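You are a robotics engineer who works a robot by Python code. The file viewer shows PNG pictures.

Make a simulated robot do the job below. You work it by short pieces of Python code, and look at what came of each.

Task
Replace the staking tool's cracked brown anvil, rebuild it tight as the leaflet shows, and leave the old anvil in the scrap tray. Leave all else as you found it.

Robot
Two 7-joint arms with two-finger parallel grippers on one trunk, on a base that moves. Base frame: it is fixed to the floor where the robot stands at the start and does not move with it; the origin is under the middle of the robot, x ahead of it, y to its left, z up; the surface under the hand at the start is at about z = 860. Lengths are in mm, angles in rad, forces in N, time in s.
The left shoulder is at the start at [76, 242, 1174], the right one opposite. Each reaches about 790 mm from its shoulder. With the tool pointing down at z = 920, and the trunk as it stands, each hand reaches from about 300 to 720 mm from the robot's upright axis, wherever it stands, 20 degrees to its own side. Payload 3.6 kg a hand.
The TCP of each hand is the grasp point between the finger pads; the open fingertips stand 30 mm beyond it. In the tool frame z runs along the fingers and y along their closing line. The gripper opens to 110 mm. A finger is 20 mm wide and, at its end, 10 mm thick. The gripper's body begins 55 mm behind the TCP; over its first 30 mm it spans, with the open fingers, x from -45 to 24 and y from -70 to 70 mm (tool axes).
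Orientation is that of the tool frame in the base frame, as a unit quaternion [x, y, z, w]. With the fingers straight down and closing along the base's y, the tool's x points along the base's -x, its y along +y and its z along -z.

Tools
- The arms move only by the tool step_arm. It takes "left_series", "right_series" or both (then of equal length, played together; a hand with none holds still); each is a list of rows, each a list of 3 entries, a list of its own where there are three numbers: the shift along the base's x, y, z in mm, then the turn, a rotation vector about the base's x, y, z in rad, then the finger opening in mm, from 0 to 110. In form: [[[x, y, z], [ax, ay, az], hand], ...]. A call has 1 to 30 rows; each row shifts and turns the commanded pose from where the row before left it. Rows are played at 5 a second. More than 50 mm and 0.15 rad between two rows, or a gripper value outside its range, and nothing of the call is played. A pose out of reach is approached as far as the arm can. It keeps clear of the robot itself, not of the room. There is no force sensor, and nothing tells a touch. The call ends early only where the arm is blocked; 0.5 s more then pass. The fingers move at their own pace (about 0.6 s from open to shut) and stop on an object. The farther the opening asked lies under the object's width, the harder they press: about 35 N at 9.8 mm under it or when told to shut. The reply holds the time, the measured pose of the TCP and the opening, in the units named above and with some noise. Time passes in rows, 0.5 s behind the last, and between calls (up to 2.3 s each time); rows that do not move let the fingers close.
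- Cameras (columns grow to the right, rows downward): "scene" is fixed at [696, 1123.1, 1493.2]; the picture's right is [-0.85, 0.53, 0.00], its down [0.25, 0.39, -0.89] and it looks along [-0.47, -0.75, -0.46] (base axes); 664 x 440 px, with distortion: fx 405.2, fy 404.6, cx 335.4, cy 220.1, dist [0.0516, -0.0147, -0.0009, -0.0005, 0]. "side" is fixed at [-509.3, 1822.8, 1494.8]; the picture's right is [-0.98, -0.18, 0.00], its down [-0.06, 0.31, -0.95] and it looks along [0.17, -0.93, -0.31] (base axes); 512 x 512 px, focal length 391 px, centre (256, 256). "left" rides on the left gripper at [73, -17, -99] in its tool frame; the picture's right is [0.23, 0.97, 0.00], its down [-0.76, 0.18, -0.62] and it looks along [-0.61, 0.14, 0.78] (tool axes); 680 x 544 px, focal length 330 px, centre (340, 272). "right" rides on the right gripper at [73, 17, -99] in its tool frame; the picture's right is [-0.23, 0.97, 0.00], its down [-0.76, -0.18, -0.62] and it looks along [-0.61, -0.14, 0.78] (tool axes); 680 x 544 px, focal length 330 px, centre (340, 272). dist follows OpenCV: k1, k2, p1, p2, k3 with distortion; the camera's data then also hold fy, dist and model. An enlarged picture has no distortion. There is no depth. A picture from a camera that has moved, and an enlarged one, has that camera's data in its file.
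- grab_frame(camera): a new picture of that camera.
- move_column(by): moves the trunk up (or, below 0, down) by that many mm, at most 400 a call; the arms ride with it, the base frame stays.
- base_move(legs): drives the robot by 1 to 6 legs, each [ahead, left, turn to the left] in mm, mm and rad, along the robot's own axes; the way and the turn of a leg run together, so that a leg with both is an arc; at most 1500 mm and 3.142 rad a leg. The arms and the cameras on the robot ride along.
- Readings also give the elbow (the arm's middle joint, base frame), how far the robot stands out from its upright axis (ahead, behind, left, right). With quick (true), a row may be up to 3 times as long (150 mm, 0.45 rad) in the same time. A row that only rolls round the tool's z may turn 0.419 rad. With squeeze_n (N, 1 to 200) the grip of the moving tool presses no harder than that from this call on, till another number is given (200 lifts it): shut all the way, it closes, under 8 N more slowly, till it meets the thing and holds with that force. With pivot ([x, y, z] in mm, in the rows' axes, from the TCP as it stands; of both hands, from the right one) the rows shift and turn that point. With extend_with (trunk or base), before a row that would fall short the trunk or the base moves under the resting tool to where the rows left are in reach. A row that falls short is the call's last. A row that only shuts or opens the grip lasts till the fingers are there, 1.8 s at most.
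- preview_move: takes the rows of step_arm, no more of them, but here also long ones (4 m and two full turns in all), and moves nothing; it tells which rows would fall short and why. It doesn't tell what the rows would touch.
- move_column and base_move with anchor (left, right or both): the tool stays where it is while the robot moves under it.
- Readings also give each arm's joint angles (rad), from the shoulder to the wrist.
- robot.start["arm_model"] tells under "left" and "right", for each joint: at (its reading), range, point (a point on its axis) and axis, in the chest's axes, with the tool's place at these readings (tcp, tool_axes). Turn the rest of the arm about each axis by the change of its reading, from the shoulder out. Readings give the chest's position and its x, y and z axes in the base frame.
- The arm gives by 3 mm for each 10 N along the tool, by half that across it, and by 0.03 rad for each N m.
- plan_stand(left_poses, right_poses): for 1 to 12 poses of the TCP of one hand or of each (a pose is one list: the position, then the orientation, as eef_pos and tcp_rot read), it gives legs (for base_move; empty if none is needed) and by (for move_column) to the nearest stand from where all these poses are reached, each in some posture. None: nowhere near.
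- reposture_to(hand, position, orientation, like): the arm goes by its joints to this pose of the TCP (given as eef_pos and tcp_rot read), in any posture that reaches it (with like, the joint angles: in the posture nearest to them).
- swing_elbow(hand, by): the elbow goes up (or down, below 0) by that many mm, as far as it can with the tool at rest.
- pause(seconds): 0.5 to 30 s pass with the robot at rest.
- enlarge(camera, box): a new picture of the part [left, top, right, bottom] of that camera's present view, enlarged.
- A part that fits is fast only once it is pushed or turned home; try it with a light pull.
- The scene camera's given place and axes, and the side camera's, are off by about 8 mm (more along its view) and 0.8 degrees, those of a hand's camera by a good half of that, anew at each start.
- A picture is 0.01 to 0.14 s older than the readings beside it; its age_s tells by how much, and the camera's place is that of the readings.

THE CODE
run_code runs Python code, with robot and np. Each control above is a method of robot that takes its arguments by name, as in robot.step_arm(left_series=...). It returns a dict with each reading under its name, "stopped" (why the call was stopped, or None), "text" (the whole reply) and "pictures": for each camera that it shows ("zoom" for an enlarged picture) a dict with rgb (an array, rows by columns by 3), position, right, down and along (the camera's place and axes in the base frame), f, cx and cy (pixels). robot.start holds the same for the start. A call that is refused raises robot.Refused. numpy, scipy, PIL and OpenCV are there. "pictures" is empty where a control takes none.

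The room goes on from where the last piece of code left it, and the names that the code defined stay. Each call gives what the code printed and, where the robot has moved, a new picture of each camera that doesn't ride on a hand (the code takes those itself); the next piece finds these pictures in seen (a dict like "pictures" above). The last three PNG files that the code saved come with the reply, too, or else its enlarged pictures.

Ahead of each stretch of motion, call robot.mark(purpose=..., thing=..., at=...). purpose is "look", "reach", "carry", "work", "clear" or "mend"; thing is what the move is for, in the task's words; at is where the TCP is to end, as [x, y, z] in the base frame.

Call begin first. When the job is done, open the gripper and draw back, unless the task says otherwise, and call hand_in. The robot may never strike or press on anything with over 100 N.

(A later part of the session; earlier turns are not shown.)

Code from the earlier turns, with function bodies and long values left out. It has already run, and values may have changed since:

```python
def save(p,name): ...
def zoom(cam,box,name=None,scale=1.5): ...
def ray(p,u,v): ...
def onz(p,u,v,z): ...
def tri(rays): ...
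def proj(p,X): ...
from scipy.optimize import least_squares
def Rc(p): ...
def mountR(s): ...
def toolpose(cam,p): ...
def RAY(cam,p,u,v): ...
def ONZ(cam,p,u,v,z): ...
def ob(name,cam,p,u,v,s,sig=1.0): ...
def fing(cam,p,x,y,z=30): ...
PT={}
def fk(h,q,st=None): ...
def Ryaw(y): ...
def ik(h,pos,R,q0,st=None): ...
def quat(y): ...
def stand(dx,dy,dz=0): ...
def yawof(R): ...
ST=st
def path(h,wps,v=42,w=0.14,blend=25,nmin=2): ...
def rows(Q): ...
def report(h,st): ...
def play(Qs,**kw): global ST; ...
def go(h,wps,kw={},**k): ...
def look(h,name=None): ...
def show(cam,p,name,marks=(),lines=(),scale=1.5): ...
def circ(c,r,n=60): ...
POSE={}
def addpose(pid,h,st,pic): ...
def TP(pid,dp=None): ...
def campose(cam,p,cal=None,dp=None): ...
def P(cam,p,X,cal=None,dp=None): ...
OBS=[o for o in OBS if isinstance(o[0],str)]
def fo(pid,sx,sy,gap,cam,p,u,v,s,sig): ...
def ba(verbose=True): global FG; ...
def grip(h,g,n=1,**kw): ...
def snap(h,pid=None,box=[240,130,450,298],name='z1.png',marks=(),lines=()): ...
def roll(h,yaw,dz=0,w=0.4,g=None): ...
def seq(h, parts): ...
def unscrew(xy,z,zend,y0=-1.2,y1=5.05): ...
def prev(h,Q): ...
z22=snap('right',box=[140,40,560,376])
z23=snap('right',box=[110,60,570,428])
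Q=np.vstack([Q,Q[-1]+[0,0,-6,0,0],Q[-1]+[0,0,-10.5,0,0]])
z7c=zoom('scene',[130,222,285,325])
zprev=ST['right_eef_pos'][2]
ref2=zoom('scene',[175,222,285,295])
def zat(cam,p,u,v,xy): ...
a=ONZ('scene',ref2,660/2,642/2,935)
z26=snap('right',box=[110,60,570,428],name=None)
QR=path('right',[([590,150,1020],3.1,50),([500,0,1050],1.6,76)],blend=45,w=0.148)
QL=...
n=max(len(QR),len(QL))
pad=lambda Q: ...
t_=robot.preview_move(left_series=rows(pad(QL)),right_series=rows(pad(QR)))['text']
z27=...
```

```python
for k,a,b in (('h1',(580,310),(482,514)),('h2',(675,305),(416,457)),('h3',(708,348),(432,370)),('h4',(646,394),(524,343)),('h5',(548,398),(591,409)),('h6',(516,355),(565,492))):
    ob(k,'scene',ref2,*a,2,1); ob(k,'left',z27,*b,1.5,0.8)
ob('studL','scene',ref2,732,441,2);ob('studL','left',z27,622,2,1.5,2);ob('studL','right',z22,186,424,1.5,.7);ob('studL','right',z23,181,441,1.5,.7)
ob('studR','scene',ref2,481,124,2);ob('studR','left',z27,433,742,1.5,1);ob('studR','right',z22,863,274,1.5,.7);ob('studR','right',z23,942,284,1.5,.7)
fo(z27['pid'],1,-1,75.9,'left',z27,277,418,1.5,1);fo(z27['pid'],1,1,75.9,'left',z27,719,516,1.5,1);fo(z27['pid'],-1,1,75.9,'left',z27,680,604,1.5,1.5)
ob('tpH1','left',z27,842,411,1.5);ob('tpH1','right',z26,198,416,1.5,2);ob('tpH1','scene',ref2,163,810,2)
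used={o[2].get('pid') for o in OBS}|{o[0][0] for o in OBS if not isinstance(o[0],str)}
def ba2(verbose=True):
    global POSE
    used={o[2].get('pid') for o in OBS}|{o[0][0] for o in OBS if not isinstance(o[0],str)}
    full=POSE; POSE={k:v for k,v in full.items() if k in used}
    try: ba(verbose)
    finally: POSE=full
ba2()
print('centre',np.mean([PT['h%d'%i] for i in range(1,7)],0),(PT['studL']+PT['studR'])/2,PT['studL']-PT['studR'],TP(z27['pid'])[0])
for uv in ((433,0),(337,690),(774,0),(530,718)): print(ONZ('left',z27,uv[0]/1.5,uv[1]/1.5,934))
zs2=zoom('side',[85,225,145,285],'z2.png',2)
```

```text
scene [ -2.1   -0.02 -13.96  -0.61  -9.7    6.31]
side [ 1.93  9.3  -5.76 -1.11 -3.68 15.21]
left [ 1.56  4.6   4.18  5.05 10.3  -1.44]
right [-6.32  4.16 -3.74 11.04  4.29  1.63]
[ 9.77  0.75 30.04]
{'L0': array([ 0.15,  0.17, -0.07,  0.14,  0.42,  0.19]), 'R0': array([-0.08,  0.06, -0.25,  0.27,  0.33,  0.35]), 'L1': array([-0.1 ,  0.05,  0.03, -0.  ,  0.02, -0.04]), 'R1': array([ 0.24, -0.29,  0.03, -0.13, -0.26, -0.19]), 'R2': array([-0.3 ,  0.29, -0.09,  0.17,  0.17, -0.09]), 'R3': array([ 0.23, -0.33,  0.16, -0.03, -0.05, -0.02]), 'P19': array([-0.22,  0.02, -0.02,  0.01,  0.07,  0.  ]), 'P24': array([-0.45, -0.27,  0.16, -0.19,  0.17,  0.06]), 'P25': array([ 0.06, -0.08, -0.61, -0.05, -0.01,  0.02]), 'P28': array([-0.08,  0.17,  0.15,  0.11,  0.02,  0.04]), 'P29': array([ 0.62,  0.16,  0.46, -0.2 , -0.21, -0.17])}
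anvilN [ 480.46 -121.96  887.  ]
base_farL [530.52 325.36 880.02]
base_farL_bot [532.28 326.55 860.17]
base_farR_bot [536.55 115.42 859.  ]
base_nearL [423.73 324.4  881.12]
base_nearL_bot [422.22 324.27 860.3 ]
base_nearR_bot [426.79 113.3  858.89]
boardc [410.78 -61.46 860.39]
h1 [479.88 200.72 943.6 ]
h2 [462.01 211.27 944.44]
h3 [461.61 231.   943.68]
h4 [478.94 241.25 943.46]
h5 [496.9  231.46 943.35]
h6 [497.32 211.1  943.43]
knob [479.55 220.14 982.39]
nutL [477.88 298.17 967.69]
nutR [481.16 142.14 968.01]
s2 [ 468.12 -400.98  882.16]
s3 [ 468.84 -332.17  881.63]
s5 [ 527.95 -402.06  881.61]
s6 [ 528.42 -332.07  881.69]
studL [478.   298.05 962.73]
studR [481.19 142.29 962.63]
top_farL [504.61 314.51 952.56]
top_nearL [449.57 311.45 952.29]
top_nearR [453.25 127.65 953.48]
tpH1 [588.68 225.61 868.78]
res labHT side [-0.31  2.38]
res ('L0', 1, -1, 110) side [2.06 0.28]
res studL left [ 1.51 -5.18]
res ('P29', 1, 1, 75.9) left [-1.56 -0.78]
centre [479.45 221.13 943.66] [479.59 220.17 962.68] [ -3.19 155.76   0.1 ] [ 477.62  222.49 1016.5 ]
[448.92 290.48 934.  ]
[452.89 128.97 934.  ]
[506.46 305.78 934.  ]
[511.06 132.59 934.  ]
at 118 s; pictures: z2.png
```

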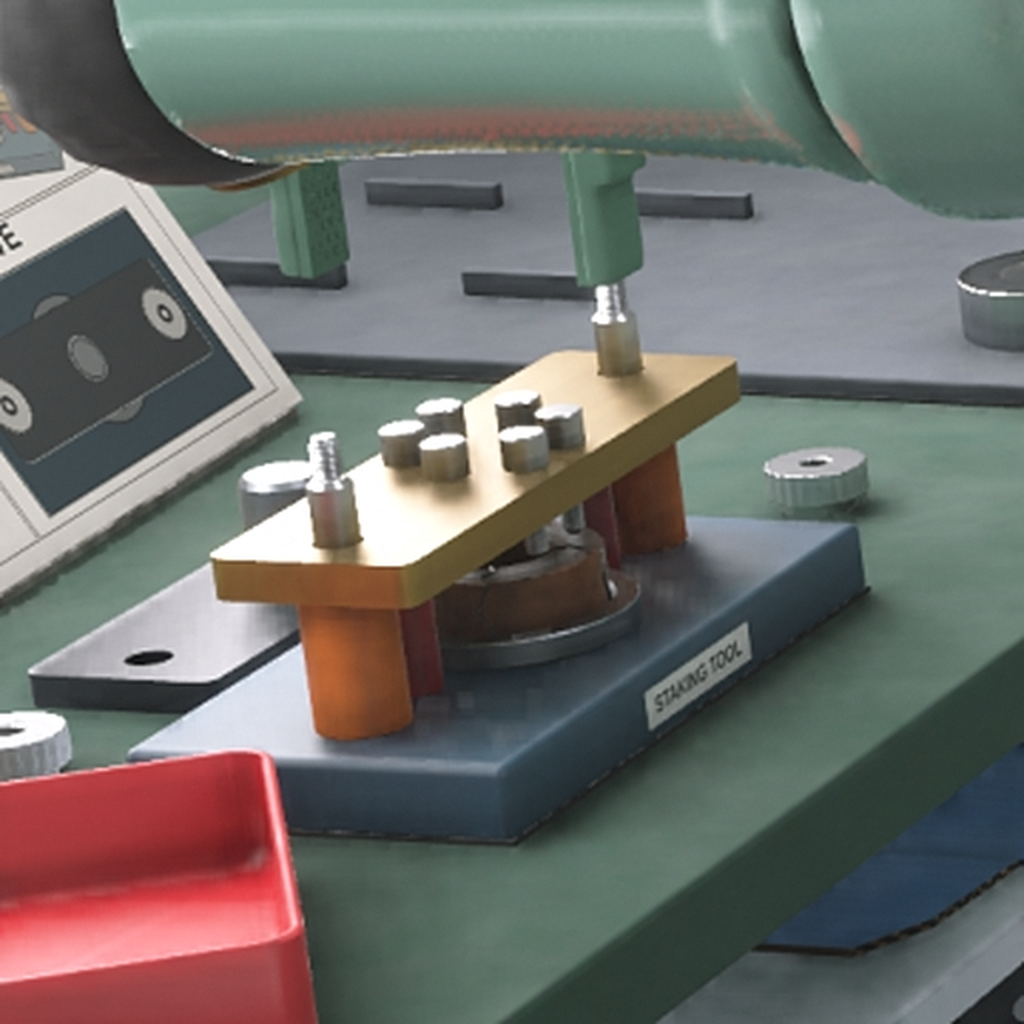

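```python
go('left',[([481.2,218.8,944],-1.552,70)],v=24)
z28=snap('left',box=[130,0,550,336])
t,Rt=TP(z28['pid'])
hc=np.mean([PT['h%d'%i] for i in range(1,7)],0)
show('left',z28,'z1.png',[PT['h%d'%i] for i in range(1,7)]+[hc,t+Rt[:,2]*(t[2]-hc[2])])
```

```text
left t 119.4 cmd [481.2 218.8 944. ] -1.552 | read-cmd [-1.5  0.1 -0.4] fk-cmd [-2.88 -1.14  0.72] rot mrad [ 4.  4. -2.] [3. 3. 0.] gap 70.4 j -0.178 0.499  
P30 [479.1  218.3  944.09]
at 119 s; pictures: scene, side, z1.png
```

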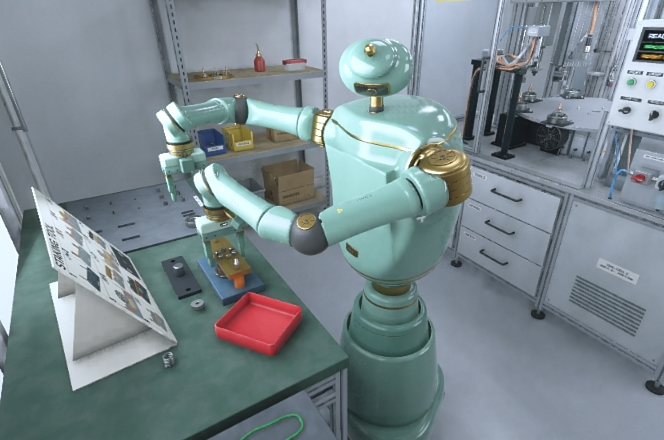

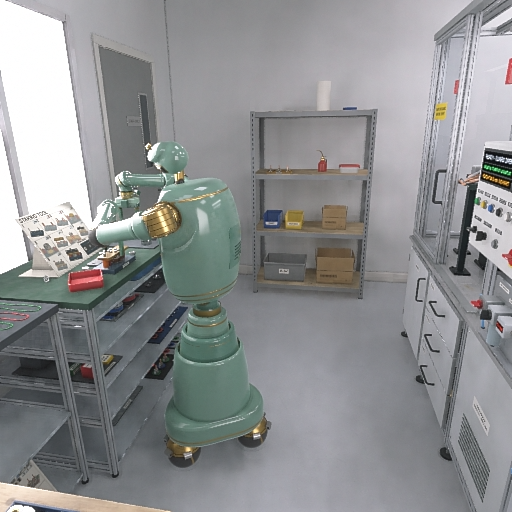

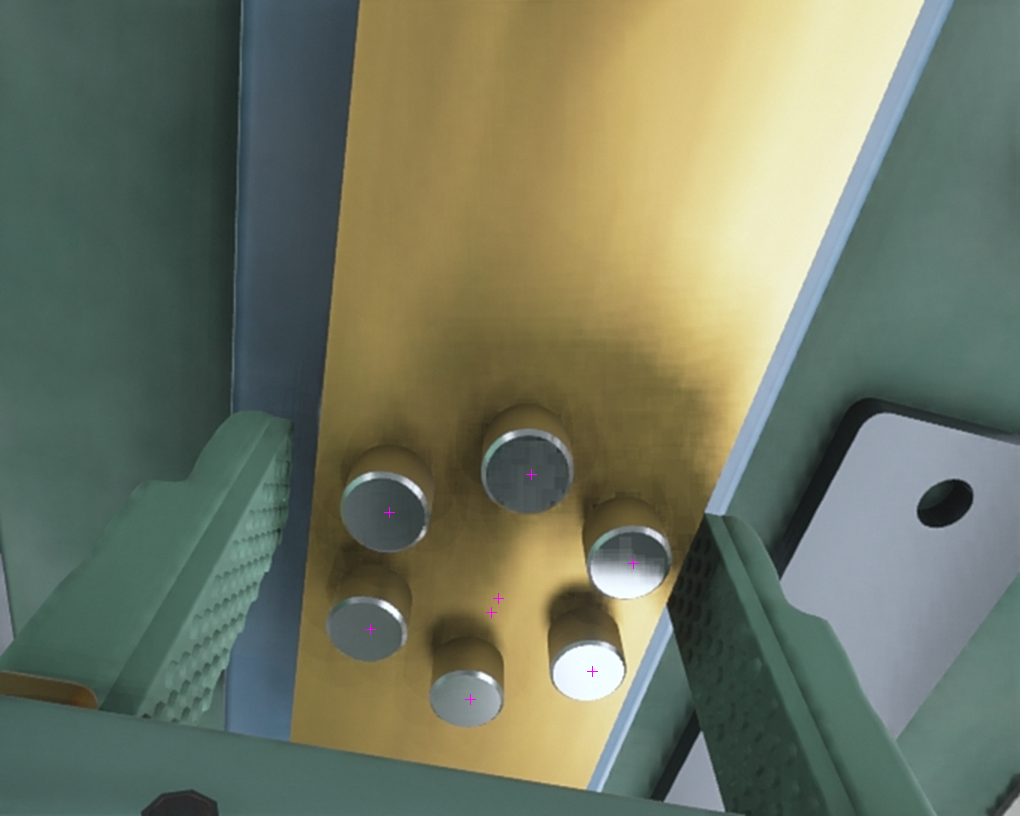

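```python
play({'left':seq('left',[([([481.0,220.8,944],-1.550,63)],dict()),('grip',0)])})
G0=snap('left',box=[130,0,550,336],name='z2.png'); G0full=look('left'); G0st=ST
robot.mark(purpose='carry',thing='guide plate with its punches',at=[480,220.6,1025])
go('left',[([480.6,220.6,960],-1.550,0)],v=6)
G1=snap('left',box=[130,0,550,336])
z7c=zoom('scene',[175,222,285,295]); show('scene',z7c,'z3.png')
```

```text
left t 120.7 cmd [481.  220.8 944. ] -1.55 | read-cmd [-0.4 -0.7  1.3] fk-cmd [-0.55 -1.15  2.37] rot mrad [ 4.  1. -4.] [ 3.  2. -4.] gap 57.9 j -0.169 0.504  
P31 [480.35 220.16 945.61]
left t 122.0 cmd [480.6 220.6 960. ] -1.55 | read-cmd [ 0.1  1.  -1.1] fk-cmd [0.09 0.08 1.37] rot mrad [ 4.  4. -4.] [ 4.  3. -1.] gap 57.9 j -0.164 0.534  
P32 [480.62 221.06 960.07]
at 122 s; pictures: scene, side, z2.png, z1.png, z3.png
```

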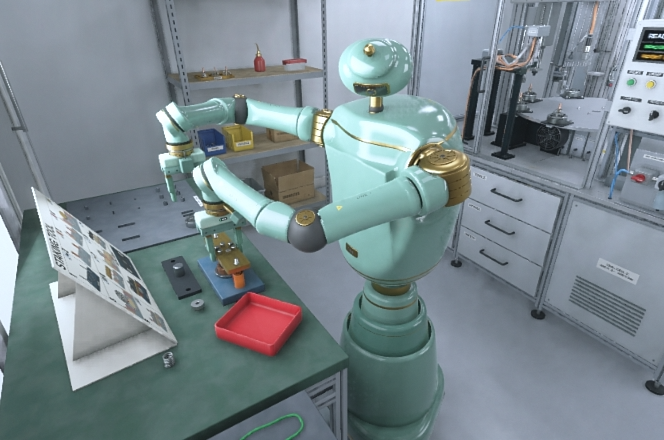

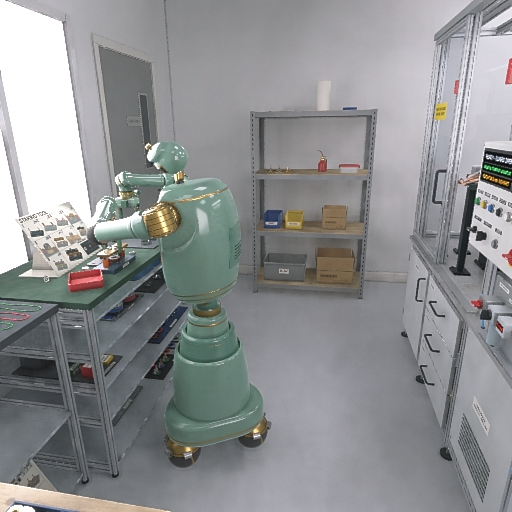

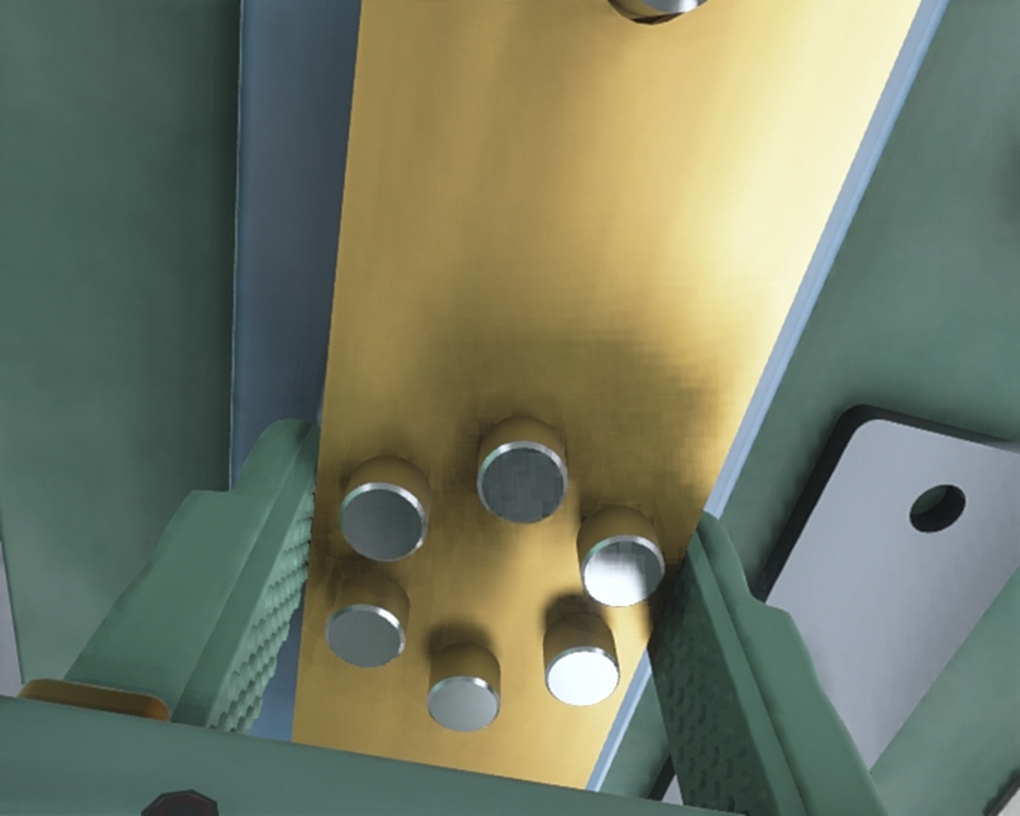

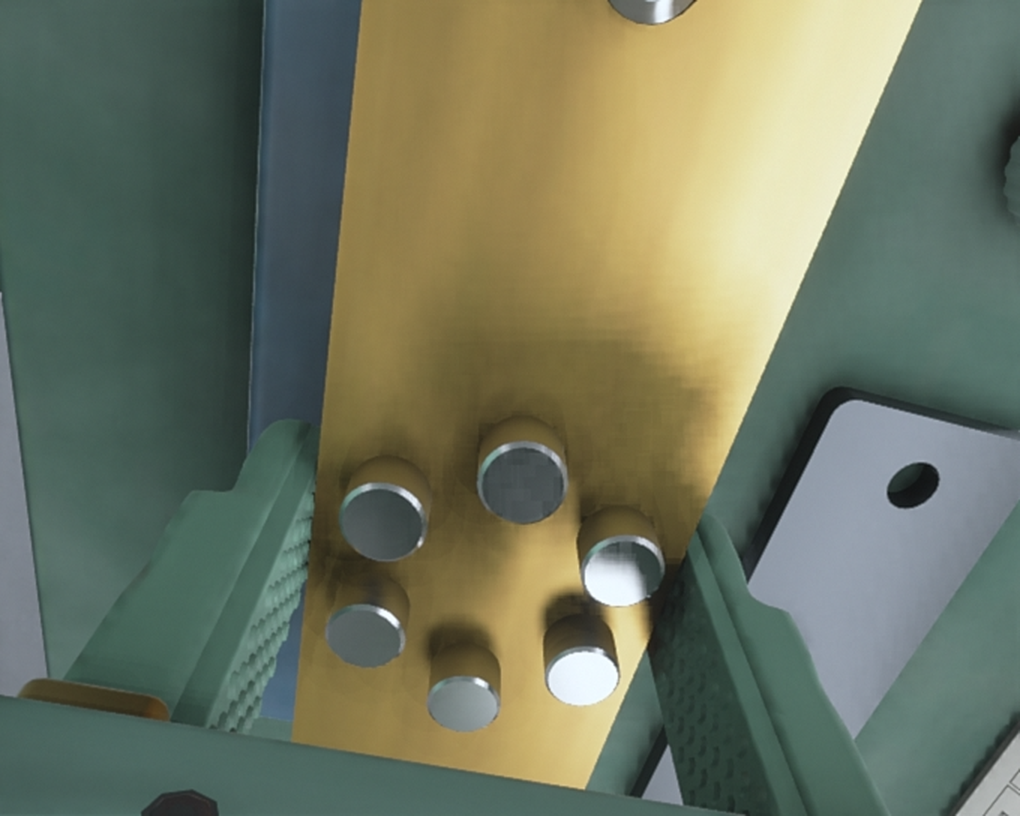

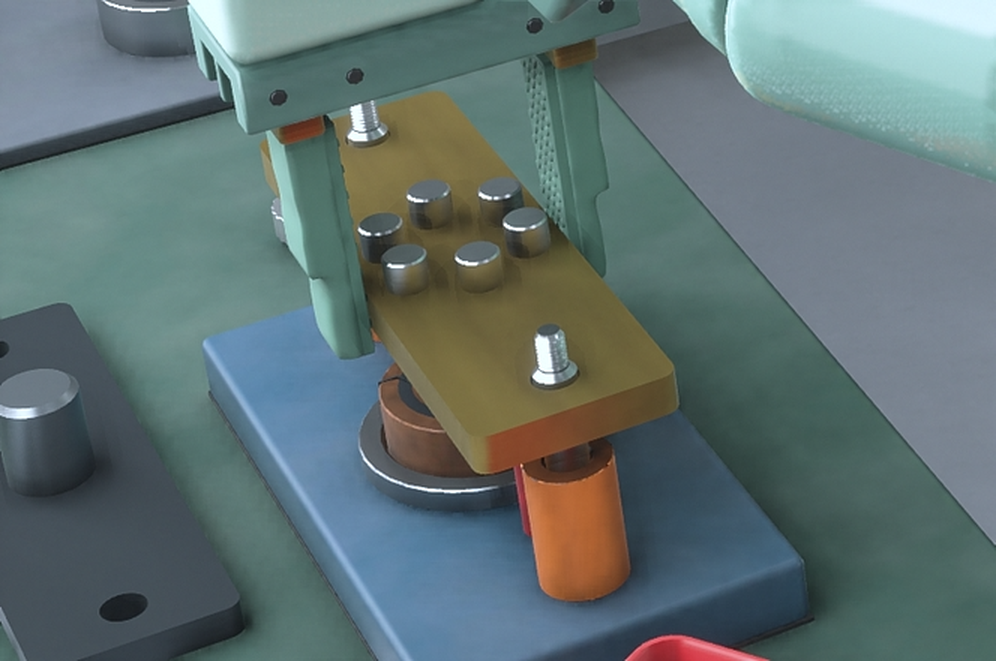

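```python
go('left',[([480.6,220.6,993],-1.550,0)],v=10)
G2=snap('left',box=[0,0,680,544]); G2st=ST
G2s=zoom('scene',[175,212,285,285]); show('scene',G2s,'z2.png')
G2d=zoom('side',[85,225,145,285],'z3.png',2)
```

```text
left t 123.7 cmd [480.6 220.6 993. ] -1.55 | read-cmd [ 0.2 -0.8  0.7] fk-cmd [-0.45 -1.4   0.81] rot mrad [ 4.  4. -4.] [ 4.  4. -4.] gap 57.9 j -0.176 0.599  
P33 [480.31 219.49 993.6 ]
at 124 s; pictures: scene, side, z1.png, z2.png, z3.png
```

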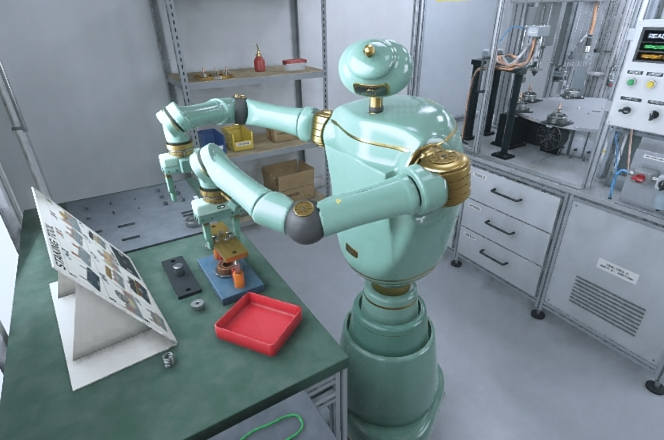

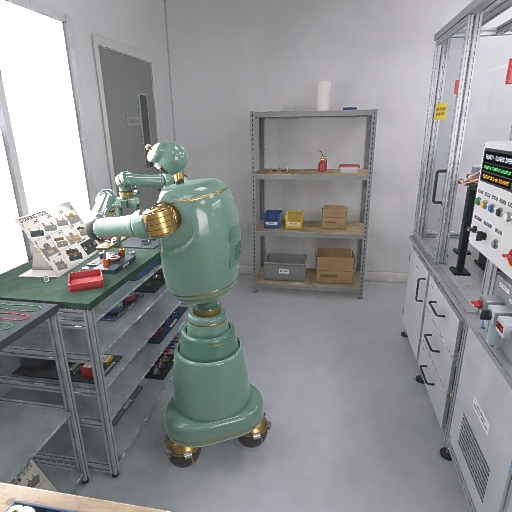

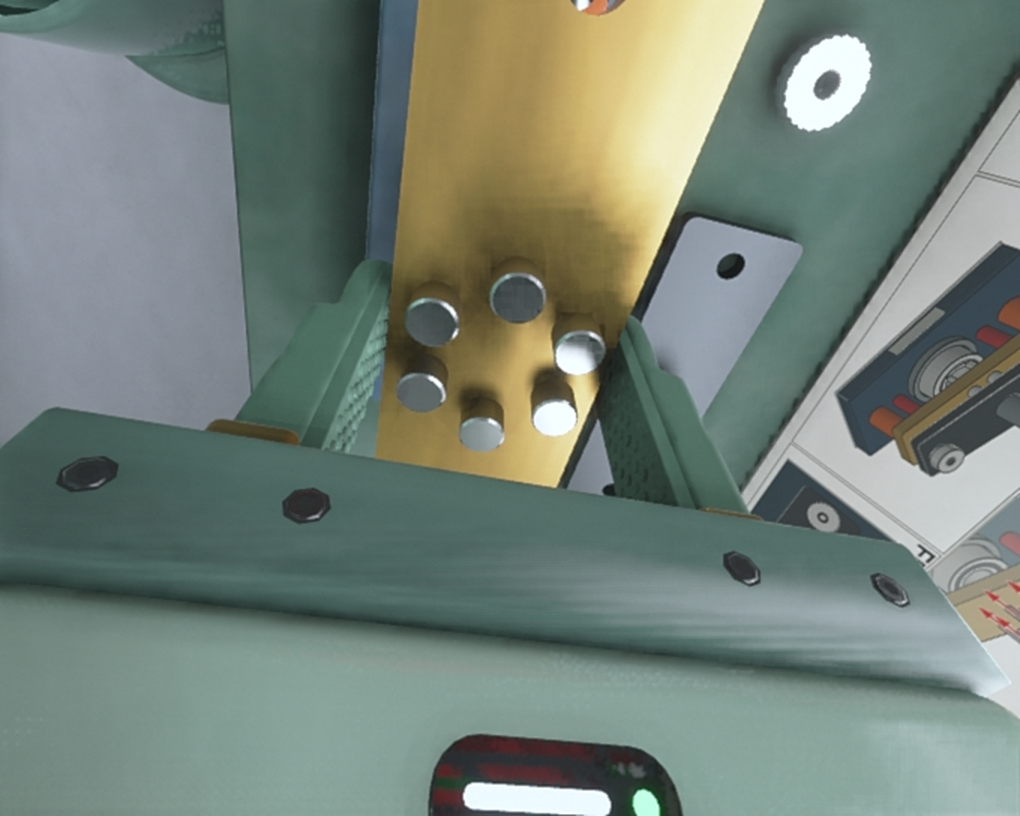

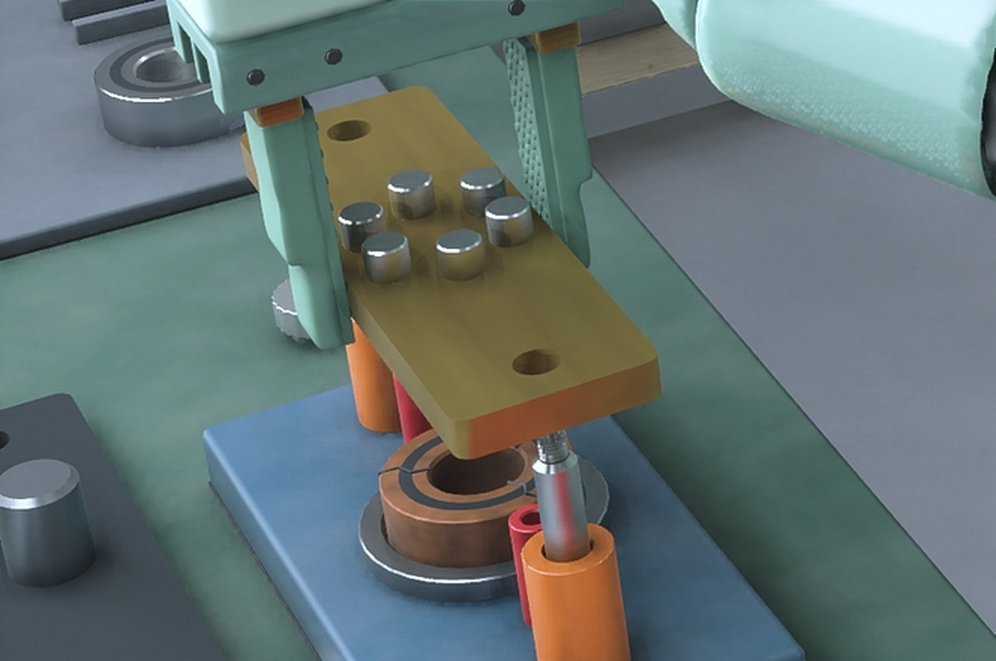

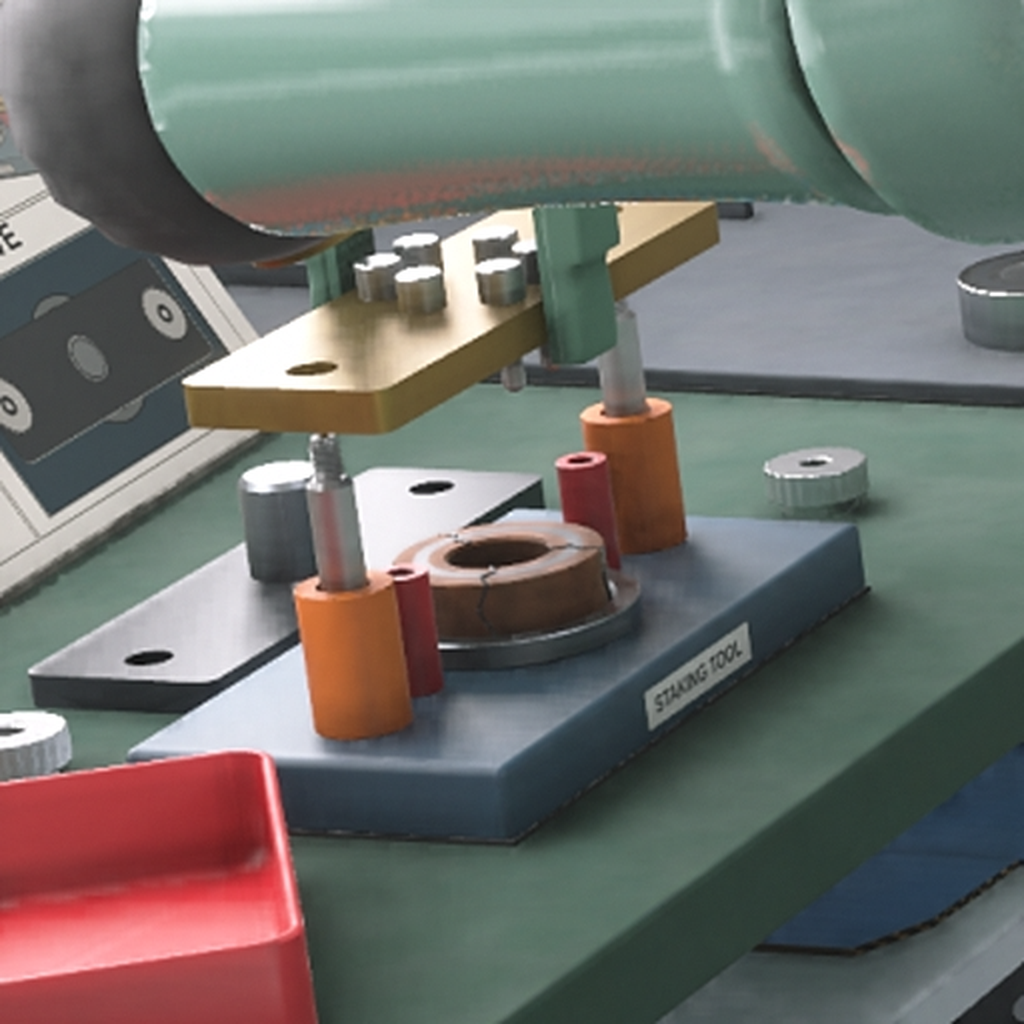

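```python
robot.mark(purpose='reach',thing='cracked brown anvil',at=[480,221,1000])
QL=path('left',[([480.6,220.6,1045],-1.55,0),([445,670,1045],-1.55,0)],blend=25,v=34)
QR0=path('right',[([480,221,1050],1.59,74),([480,221,995],1.59,74)],blend=35,v=34)
QR=np.vstack([QR0[:1]]*(len(QL)-len(QR0)-1)+[QR0])
n=max(len(QR),len(QL)); pad=lambda Q:np.vstack([Q]+[Q[-1:]]*(n-len(Q)))
print(np.linalg.norm(pad(QR)[:,:2]-pad(QL)[:,:2],axis=1).round())
t_=robot.preview_move(left_series=rows(pad(QL)),right_series=rows(pad(QR)))['text']; print(t_)
if 'every row' in t_:
    play({'left':QL,'right':QR})
    z29=snap('right',box=[220,30,480,238])
    z29s=zoom('scene',[175,232,285,305]); show('scene',z29s,'z2.png')
    z29l=snap('left',box=[130,0,550,336],name='z3.png')
```

```text
[221. 221. 225. 254. 286. 319. 352. 371. 374. 374. 374. 374. 374. 375. 390. 423. 443. 450.]
every row is in reach
left t 128.0 cmd [ 445.  670. 1045.] -1.55 | read-cmd [0.7 2.2 0.7] fk-cmd [-1.18  2.78  2.37] rot mrad [-0.  3.  5.] [ 1. -0.  2.] gap 57.9 j 1.145 0.136  
right t 128.0 cmd [480. 221. 995.] 1.59 | read-cmd [-0.3 -2.1 -0.1] fk-cmd [-1.68 -0.15  1.15] rot mrad [-0.  6.  1.] [1. 3. 2.] gap 74.8 j 0.497 0.241  
P34 [478.87 219.81 995.38]
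P35 [ 444.92  672.49 1046.08]
at 128 s; pictures: scene, side, z1.png, z2.png, z3.png
```

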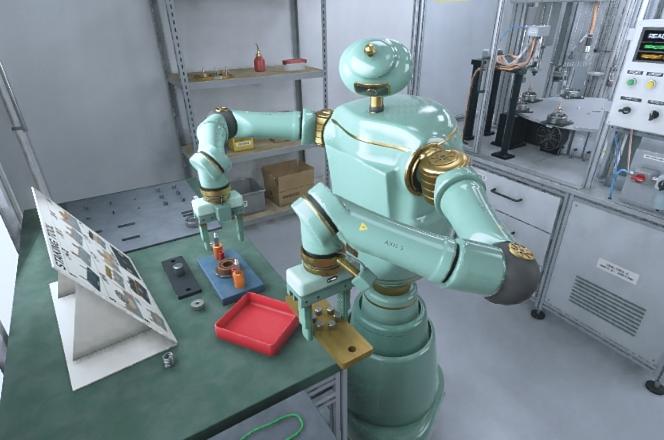

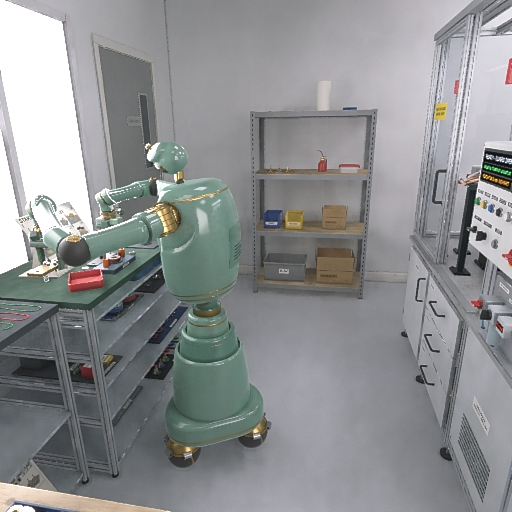

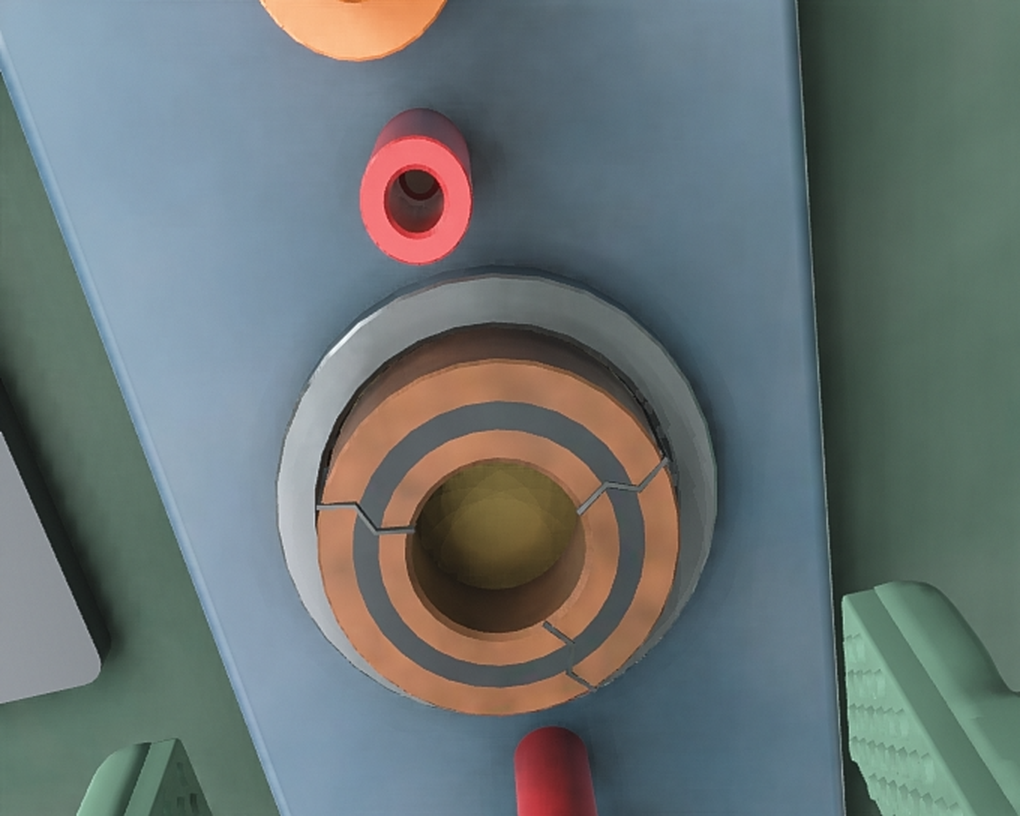

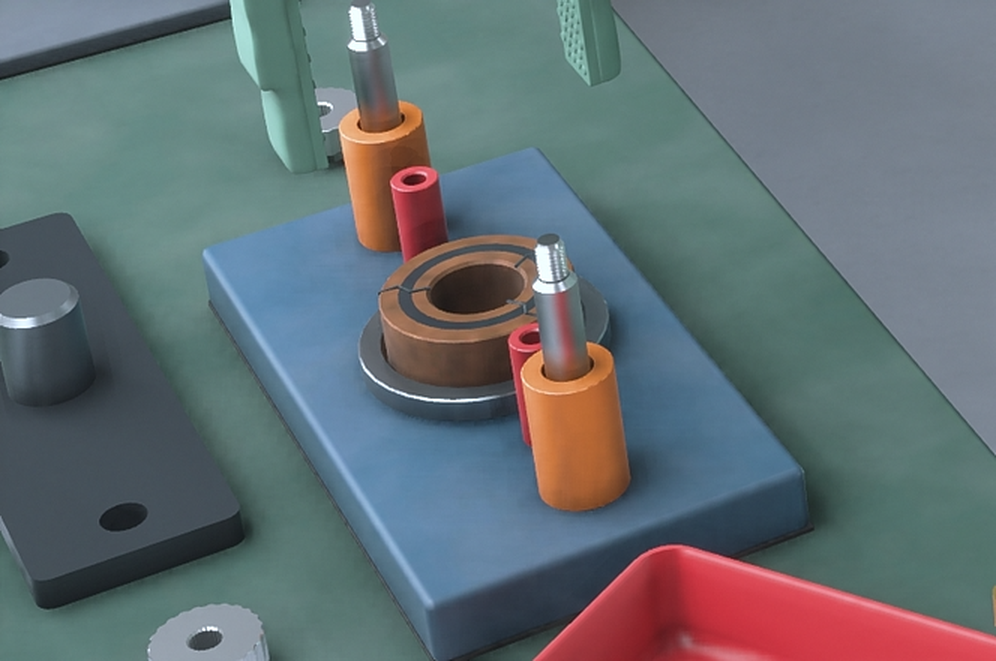

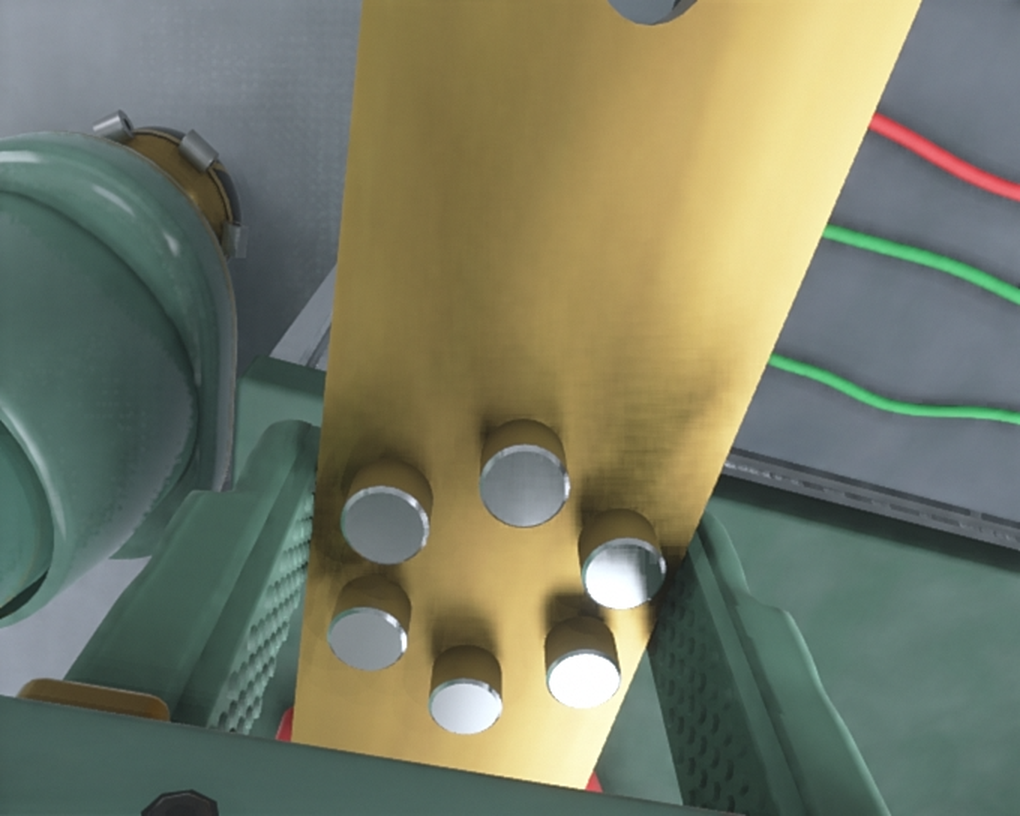

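```python
def fitc(views,c0,r0,fixz=None):
    def f(x):
        z=x[2] if fixz is None else fixz; out=[]
        for cam,p,s,uvs in views:
            for u,v in uvs:
                X=ONZ(cam,p,(u+.5)/s,(v+.5)/s,z); out.append(np.linalg.norm(X[:2]-x[:2])-x[3])
        return np.r_[out,1e-3*(x[2]-c0[2])]
    s=least_squares(f,np.r_[c0,r0]); x=s.x.copy()
    if fixz is not None: x[2]=fixz
    return x,np.abs(s.fun).max()
print('anvil top',fitc([('right',z29,1.5,[(495,360),(318,540),(680,530),(500,716),(360,420),(640,420),(620,667),(370,660)]),('scene',z29s,1.5,[(378,297),(480,235),(450,342),(400,330),(420,251)])],[479.6,220,903],27))
print('anvil bore',fitc([('right',z29,1.5,[(495,456),(406,548),(587,545),(497,641)]),('scene',z29s,1.5,[(426,292),(528,283),(480,261),(475,316)])],[479.6,220,903],14))
print('ring out',fitc([('right',z29,1.5,[(495,274),(277,490),(717,490),(360,322),(640,330)]),('scene',z29s,1.5,[(358,348),(609,315),(455,402),(400,391)])],[479.6,220,888],35))
print('ring in',fitc([('right',z29,1.5,[(495,323),(316,490),(676,480),(380,368),(620,370)])],[479.6,220,888],28,fixz=888))
print('red pin',tri([RAY('right',z29,415.5/1.5,200/1.5),RAY('scene',z29s,415.5/1.5,179.5/1.5)]))
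zn=zoom('scene',[175,200,225,240],'z1.png',1.5)
```

```text
anvil top (array([479.22, 219.94, 904.16,  28.04]), np.float64(0.5609019005342439))
anvil bore (array([479.54, 220.28, 903.72,  14.46]), np.float64(0.5194703390785342))
ring out (array([479.15, 220.03, 889.02,  35.83]), np.float64(0.7056290199114699))
ring in (array([479.3 , 220.65, 888.  ,  29.7 ]), np.float64(0.06574899456727223))
red pin (array([480.25, 169.73, 914.73]), array([0.11, 0.11]))
at 128 s; pictures: z1.png
```

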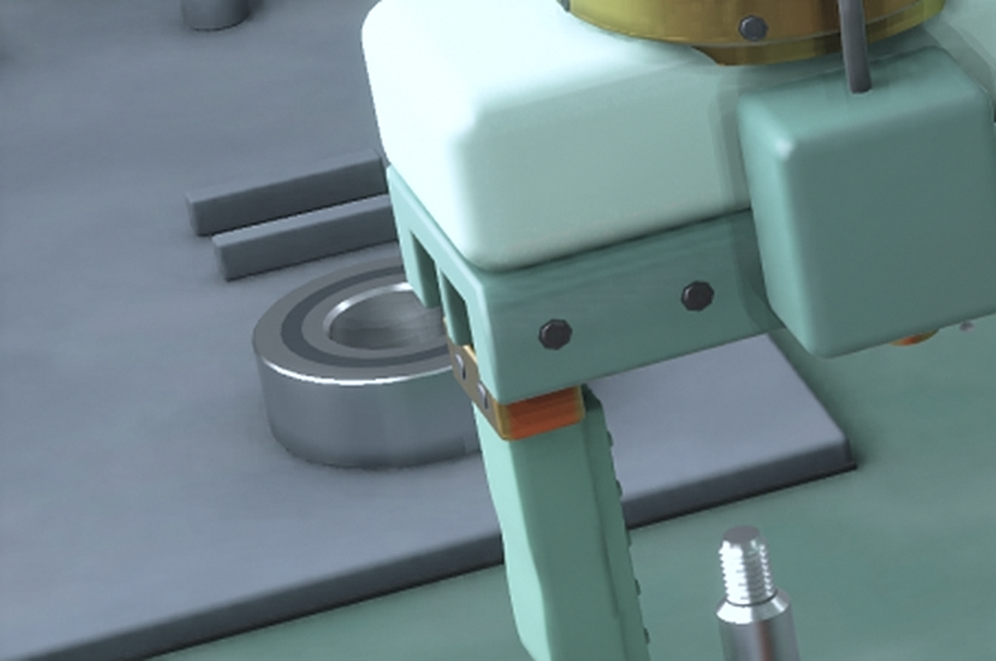

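```python
play({'right':seq('right',[([([480.3,221.2,922],1.59,67)],dict(v=24)),('grip',0)])})
A0=snap('right',box=[220,110,480,318],name='z2.png'); A0st=ST
robot.mark(purpose='carry',thing='cracked brown anvil',at=[484,440,903])
Q=path('right',[([480.0,220.8,934],1.59,0)],v=5); play({'right':np.vstack([Q,Q[-1]+[0,0,12,0,0],Q[-1]+[0,0,30,0,0],Q[-1]+[0,0,42,0,0],Q[-1]+[0,0,46,0,0]])})
A1=snap('right',box=[220,60,480,268])
z30s=zoom('scene',[175,232,285,305]); show('scene',z30s,'z3.png')
```

```text
right t 130.3 cmd [480.3 221.2 922. ] 1.59 | read-cmd [ 1.5 -1.1 -0.7] fk-cmd [-1.26 -1.47  1.19] rot mrad [ 1.  1. -8.] [ 1.  1. -7.] gap 55.5 j 0.492 0.204  
P36 [480.54 219.52 922.22]
right t 132.4 cmd [480.  220.8 980. ] 1.59 | read-cmd [ 1.1 -0.1  0. ] fk-cmd [-0.67 -0.49  1.16] rot mrad [-0.  3. -8.] [-1.  3. -6.] gap 55.5 j 0.496 0.239  
P37 [480.53 220.42 980.46]
at 132 s; pictures: scene, side, z2.png, z1.png, z3.png
```

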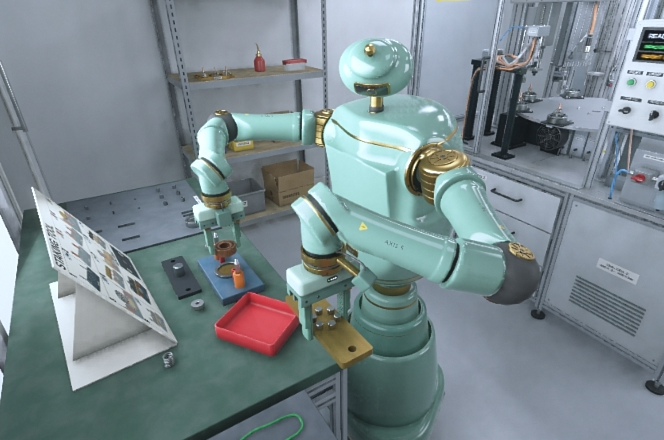

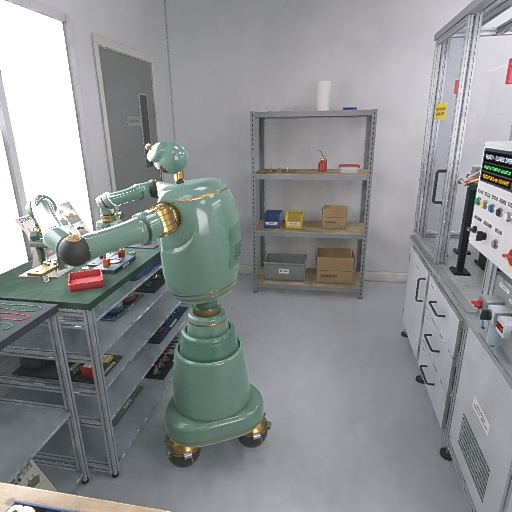

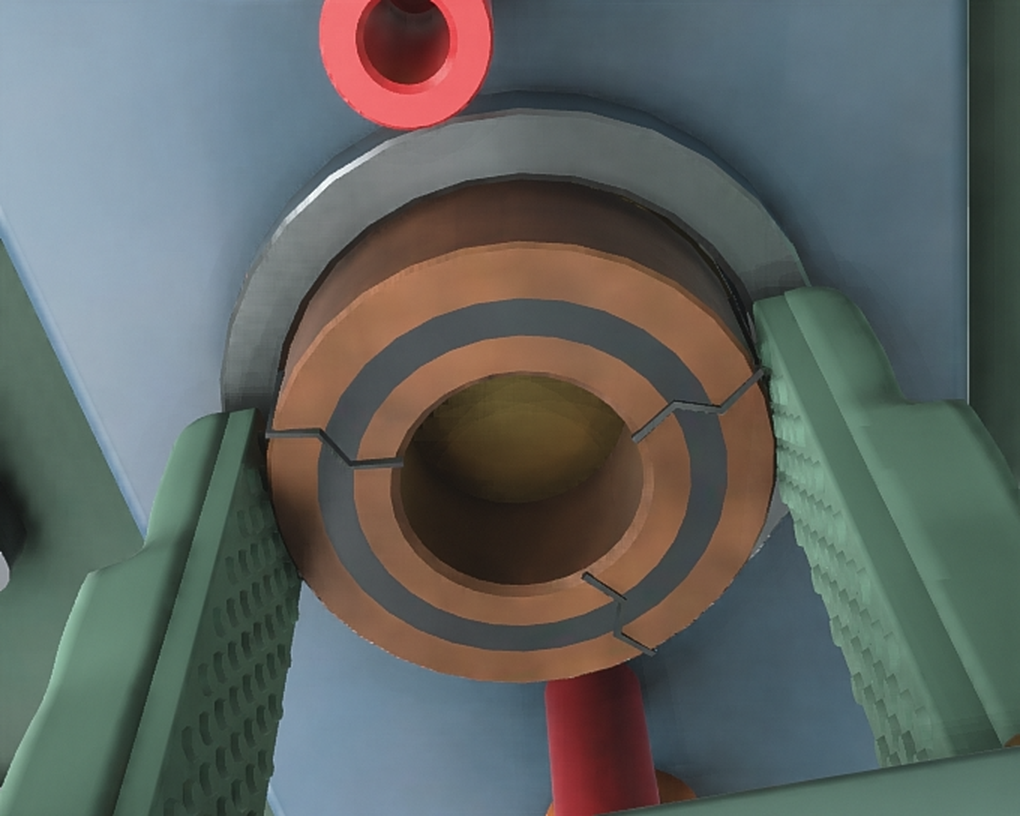

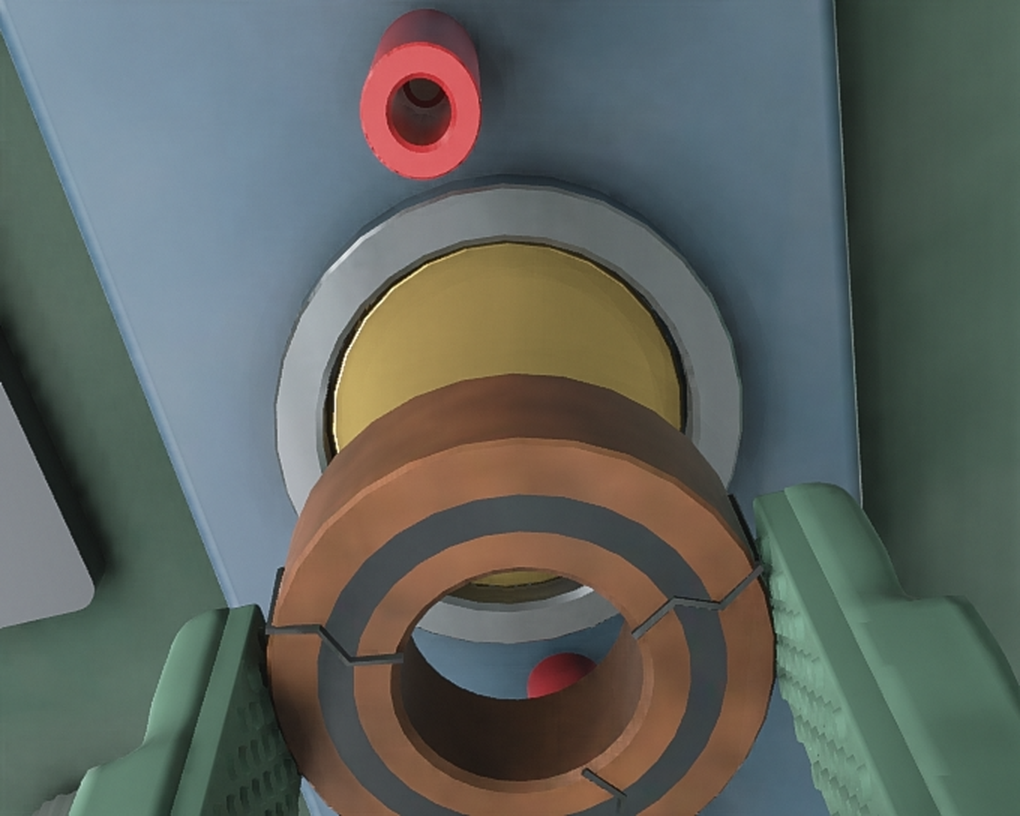

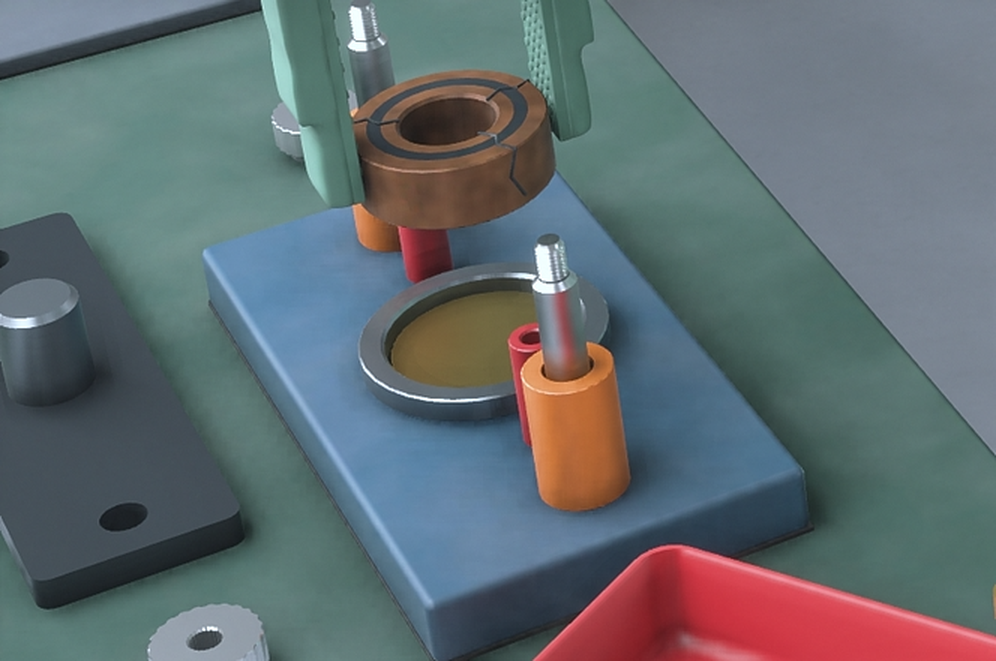

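```python
Q=path('right',[([480,220.8,1030],1.59,0),([484,440,1030],1.59,0),([484,440,911],1.59,0)],blend=40,v=38)
Q=np.vstack([Q,Q[-1]+[0,0,-6,0,0],Q[-1]+[0,0,-11,0,0]])
if prev('right',Q): play({'right':Q})
z31=snap('right',box=[140,40,560,376])
z31s=zoom('scene',[200,275,310,360]); show('scene',z31s,'z2.png')
```

```text
preview 14 rows: every row is in reach
right t 135.4 cmd [484. 440. 900.] 1.59 | read-cmd [ 0.5 -3.1  0.5] fk-cmd [-1.25 -2.    1.97] rot mrad [ 1. -1. -8.] [ 0. -2. -5.] gap 55.5 j -0.218 0.202  
P38 [483.9  437.24 900.99]
at 135 s; pictures: scene, side, z1.png, z2.png
```

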